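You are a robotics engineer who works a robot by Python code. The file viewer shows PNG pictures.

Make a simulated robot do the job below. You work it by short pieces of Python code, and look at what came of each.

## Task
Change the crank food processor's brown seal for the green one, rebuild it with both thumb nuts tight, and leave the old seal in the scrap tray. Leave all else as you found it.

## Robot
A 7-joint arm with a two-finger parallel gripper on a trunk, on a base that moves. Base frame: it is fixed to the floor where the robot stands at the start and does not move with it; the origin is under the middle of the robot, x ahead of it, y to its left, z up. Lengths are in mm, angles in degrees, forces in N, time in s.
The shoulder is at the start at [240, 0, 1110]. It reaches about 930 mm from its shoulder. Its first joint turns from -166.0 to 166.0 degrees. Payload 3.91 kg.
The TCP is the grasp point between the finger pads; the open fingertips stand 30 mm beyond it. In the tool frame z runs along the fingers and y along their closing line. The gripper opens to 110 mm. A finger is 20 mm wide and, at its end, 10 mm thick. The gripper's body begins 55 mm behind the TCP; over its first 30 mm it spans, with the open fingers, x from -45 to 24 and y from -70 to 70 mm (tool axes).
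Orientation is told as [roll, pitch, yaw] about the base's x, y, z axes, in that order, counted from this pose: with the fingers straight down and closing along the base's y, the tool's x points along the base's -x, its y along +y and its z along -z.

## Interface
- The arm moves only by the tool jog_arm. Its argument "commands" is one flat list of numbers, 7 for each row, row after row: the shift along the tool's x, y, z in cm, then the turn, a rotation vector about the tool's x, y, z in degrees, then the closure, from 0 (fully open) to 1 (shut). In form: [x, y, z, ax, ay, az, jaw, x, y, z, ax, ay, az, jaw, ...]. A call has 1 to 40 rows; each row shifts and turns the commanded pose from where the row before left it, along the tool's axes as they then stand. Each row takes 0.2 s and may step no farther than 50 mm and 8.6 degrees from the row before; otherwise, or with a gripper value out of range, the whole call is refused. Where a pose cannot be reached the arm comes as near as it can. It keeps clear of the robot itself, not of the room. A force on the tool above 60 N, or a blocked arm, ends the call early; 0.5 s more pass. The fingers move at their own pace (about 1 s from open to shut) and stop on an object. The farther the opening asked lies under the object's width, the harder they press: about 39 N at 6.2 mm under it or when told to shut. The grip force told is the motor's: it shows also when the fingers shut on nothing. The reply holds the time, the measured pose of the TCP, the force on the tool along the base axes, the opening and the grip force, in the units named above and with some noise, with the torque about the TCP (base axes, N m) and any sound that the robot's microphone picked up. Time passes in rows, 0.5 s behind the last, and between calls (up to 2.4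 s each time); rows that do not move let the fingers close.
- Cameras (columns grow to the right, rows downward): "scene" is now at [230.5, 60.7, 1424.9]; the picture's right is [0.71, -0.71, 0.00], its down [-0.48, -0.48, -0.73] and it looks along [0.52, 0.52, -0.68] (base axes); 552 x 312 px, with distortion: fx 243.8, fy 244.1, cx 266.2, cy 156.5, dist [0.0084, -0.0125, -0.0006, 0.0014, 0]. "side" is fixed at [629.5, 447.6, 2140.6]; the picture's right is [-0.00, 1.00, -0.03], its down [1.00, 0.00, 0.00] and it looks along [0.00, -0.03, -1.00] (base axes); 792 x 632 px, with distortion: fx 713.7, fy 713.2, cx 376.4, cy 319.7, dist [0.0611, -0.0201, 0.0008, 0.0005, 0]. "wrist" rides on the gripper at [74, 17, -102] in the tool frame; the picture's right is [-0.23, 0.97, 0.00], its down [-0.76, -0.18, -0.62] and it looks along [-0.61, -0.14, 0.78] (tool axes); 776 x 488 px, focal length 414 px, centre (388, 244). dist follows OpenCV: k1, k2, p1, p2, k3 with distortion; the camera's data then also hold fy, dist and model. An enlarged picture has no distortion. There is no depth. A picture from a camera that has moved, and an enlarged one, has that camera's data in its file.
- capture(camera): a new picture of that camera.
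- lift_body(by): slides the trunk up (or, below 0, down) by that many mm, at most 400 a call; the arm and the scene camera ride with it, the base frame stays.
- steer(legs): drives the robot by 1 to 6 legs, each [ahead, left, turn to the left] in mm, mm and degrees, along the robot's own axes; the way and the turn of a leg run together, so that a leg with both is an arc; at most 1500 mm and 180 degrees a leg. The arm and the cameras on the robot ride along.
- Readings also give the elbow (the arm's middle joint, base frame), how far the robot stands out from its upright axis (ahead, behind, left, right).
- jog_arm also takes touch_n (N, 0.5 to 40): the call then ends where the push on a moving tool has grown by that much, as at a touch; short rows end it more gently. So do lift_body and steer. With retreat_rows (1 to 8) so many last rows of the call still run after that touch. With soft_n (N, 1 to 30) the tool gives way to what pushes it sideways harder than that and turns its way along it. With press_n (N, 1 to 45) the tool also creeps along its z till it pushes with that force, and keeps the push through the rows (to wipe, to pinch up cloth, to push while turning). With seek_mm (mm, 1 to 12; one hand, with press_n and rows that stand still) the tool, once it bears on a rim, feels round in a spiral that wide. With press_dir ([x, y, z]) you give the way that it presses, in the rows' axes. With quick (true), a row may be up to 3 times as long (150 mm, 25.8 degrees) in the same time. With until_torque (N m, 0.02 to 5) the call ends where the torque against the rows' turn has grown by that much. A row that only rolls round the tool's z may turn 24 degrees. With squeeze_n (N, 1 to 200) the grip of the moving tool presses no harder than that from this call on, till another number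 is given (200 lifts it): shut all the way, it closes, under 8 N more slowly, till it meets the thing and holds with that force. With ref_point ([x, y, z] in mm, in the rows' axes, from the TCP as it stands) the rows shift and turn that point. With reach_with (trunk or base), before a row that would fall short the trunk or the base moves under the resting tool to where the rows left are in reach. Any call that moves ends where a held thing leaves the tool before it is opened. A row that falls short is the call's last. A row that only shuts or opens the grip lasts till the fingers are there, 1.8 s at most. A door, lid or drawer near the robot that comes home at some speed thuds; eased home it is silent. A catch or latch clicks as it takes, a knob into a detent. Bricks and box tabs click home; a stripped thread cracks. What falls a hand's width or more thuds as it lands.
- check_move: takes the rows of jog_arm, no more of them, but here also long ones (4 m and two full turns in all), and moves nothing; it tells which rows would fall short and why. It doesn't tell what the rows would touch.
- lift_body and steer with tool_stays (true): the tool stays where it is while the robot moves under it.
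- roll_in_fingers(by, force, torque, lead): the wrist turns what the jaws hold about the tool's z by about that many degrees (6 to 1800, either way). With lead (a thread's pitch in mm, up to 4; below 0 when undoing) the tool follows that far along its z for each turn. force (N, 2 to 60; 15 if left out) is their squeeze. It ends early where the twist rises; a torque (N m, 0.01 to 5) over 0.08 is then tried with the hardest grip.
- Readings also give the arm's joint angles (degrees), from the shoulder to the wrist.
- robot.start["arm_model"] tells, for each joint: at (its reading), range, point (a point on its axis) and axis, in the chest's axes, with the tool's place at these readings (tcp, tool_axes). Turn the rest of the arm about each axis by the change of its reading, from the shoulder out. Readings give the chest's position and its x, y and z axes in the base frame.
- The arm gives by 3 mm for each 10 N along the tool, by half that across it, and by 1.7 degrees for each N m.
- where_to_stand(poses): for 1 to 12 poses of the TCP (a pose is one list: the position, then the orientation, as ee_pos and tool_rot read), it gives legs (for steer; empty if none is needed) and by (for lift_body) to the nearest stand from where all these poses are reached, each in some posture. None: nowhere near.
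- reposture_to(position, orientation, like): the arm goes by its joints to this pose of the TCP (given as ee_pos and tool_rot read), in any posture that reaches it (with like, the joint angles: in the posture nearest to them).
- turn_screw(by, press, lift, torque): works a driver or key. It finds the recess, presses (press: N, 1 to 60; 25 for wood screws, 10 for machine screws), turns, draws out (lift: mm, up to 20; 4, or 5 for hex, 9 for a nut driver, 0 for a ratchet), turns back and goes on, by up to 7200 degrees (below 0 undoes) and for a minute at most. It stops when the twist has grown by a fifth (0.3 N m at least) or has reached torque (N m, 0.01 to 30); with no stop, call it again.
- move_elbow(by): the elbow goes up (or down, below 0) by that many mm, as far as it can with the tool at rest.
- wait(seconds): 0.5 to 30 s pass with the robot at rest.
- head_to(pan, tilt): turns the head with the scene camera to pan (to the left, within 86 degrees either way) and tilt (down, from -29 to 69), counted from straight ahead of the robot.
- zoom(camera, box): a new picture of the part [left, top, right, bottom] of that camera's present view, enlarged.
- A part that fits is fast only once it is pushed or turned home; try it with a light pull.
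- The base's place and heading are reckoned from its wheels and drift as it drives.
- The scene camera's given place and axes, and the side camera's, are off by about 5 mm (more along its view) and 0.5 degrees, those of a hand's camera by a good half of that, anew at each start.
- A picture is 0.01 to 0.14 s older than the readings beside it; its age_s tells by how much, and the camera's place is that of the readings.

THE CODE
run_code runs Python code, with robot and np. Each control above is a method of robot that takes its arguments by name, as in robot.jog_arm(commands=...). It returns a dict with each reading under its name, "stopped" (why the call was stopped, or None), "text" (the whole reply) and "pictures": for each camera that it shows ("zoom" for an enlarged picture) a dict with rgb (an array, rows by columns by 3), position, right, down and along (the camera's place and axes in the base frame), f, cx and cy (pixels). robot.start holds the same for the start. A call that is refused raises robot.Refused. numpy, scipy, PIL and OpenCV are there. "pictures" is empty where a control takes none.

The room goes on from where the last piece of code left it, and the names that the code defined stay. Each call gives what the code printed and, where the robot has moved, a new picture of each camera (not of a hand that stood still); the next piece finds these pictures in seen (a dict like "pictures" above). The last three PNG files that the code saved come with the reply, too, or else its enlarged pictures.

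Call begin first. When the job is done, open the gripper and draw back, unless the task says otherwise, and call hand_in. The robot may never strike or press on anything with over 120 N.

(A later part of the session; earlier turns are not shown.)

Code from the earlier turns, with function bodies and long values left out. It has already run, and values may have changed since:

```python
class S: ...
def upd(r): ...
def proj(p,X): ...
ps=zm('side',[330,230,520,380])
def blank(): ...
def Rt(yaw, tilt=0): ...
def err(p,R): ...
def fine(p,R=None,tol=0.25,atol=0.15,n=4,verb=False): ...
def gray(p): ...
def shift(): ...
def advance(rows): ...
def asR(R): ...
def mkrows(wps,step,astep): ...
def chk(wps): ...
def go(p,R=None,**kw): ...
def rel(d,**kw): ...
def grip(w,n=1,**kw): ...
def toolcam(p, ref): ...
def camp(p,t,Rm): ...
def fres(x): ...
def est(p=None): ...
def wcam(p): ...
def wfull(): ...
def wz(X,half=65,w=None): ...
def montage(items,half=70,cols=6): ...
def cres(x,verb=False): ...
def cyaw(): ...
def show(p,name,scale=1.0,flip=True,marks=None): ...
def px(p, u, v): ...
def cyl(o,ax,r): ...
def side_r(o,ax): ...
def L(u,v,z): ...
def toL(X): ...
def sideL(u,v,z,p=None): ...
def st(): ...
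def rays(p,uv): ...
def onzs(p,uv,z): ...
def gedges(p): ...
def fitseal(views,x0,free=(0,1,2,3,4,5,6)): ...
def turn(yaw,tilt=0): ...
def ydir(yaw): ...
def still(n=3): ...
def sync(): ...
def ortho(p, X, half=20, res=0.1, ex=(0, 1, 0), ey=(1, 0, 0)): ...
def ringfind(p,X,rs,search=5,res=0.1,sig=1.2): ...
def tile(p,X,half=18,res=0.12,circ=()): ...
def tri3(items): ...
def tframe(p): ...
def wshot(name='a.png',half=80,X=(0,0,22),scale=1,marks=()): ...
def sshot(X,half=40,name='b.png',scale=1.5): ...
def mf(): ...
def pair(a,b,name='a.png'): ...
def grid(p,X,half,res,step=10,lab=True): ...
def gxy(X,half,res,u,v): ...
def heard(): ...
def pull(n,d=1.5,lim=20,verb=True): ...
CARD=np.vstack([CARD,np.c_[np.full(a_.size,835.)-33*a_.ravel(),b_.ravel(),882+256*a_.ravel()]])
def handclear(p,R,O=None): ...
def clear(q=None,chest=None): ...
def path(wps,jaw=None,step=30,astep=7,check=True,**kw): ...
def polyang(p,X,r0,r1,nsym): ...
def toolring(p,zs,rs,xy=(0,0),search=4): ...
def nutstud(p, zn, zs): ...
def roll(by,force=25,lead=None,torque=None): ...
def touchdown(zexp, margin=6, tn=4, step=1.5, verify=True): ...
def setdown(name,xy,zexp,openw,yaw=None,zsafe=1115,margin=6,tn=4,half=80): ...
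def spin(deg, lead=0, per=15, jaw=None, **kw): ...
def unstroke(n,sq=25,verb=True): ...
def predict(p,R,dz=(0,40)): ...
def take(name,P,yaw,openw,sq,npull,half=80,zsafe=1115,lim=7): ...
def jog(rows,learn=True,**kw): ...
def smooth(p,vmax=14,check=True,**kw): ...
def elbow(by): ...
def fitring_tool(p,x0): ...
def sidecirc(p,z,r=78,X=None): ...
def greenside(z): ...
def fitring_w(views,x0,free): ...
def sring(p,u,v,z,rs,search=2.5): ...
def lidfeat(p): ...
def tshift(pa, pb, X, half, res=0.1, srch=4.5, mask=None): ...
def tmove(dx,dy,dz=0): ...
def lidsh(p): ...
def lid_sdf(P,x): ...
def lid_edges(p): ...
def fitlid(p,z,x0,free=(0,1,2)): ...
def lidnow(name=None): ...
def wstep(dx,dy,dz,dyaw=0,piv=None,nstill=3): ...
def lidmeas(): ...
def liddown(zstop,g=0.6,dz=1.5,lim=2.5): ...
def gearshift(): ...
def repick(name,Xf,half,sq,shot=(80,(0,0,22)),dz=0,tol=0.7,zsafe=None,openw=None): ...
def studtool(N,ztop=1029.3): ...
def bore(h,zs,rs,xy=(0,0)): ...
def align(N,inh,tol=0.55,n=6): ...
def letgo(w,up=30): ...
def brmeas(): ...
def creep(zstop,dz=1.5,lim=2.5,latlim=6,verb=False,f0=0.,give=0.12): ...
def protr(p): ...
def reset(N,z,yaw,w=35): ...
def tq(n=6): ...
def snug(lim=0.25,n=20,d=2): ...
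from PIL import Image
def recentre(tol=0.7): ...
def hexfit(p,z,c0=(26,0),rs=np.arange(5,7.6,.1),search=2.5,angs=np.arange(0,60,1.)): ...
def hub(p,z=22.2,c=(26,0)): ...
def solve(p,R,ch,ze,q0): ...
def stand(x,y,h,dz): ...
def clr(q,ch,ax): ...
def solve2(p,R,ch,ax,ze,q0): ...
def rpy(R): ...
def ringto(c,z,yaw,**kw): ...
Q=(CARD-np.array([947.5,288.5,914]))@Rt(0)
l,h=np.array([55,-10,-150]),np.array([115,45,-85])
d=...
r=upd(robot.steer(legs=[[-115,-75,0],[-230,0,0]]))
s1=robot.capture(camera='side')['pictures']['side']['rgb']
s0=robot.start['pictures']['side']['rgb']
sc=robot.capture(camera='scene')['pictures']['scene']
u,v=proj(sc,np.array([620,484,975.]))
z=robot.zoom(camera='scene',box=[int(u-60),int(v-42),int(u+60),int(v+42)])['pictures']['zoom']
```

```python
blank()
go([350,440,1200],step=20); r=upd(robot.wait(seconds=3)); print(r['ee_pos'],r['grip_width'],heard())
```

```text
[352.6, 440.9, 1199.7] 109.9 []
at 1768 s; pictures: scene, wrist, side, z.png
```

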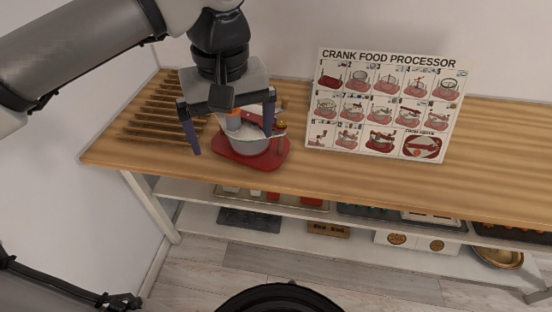

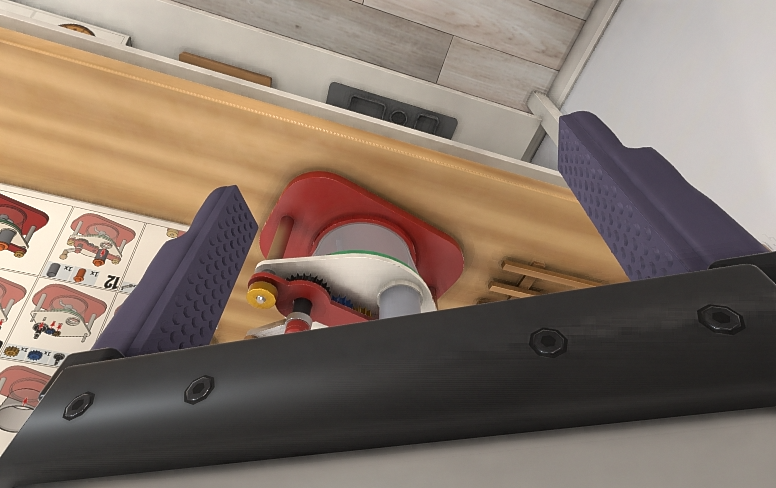

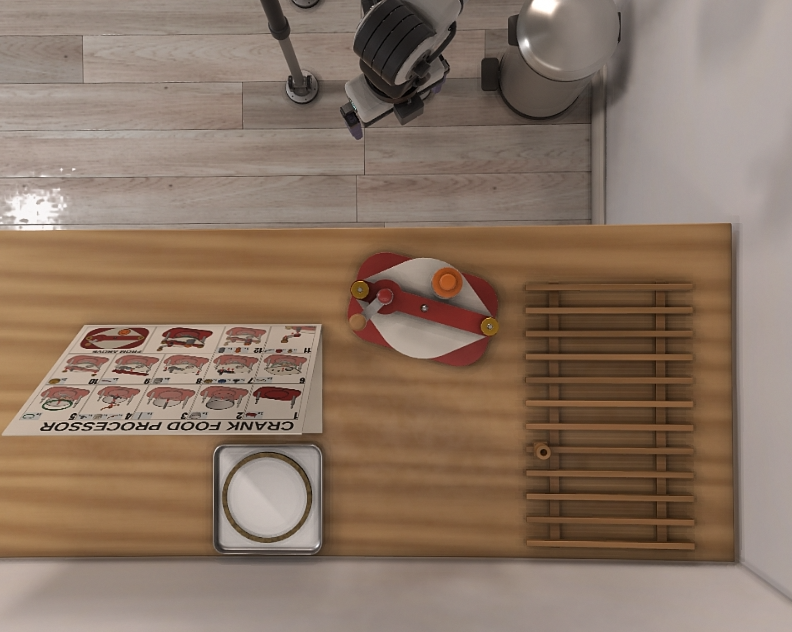

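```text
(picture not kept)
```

Request:
hand_in()

```text
Handed in.
```

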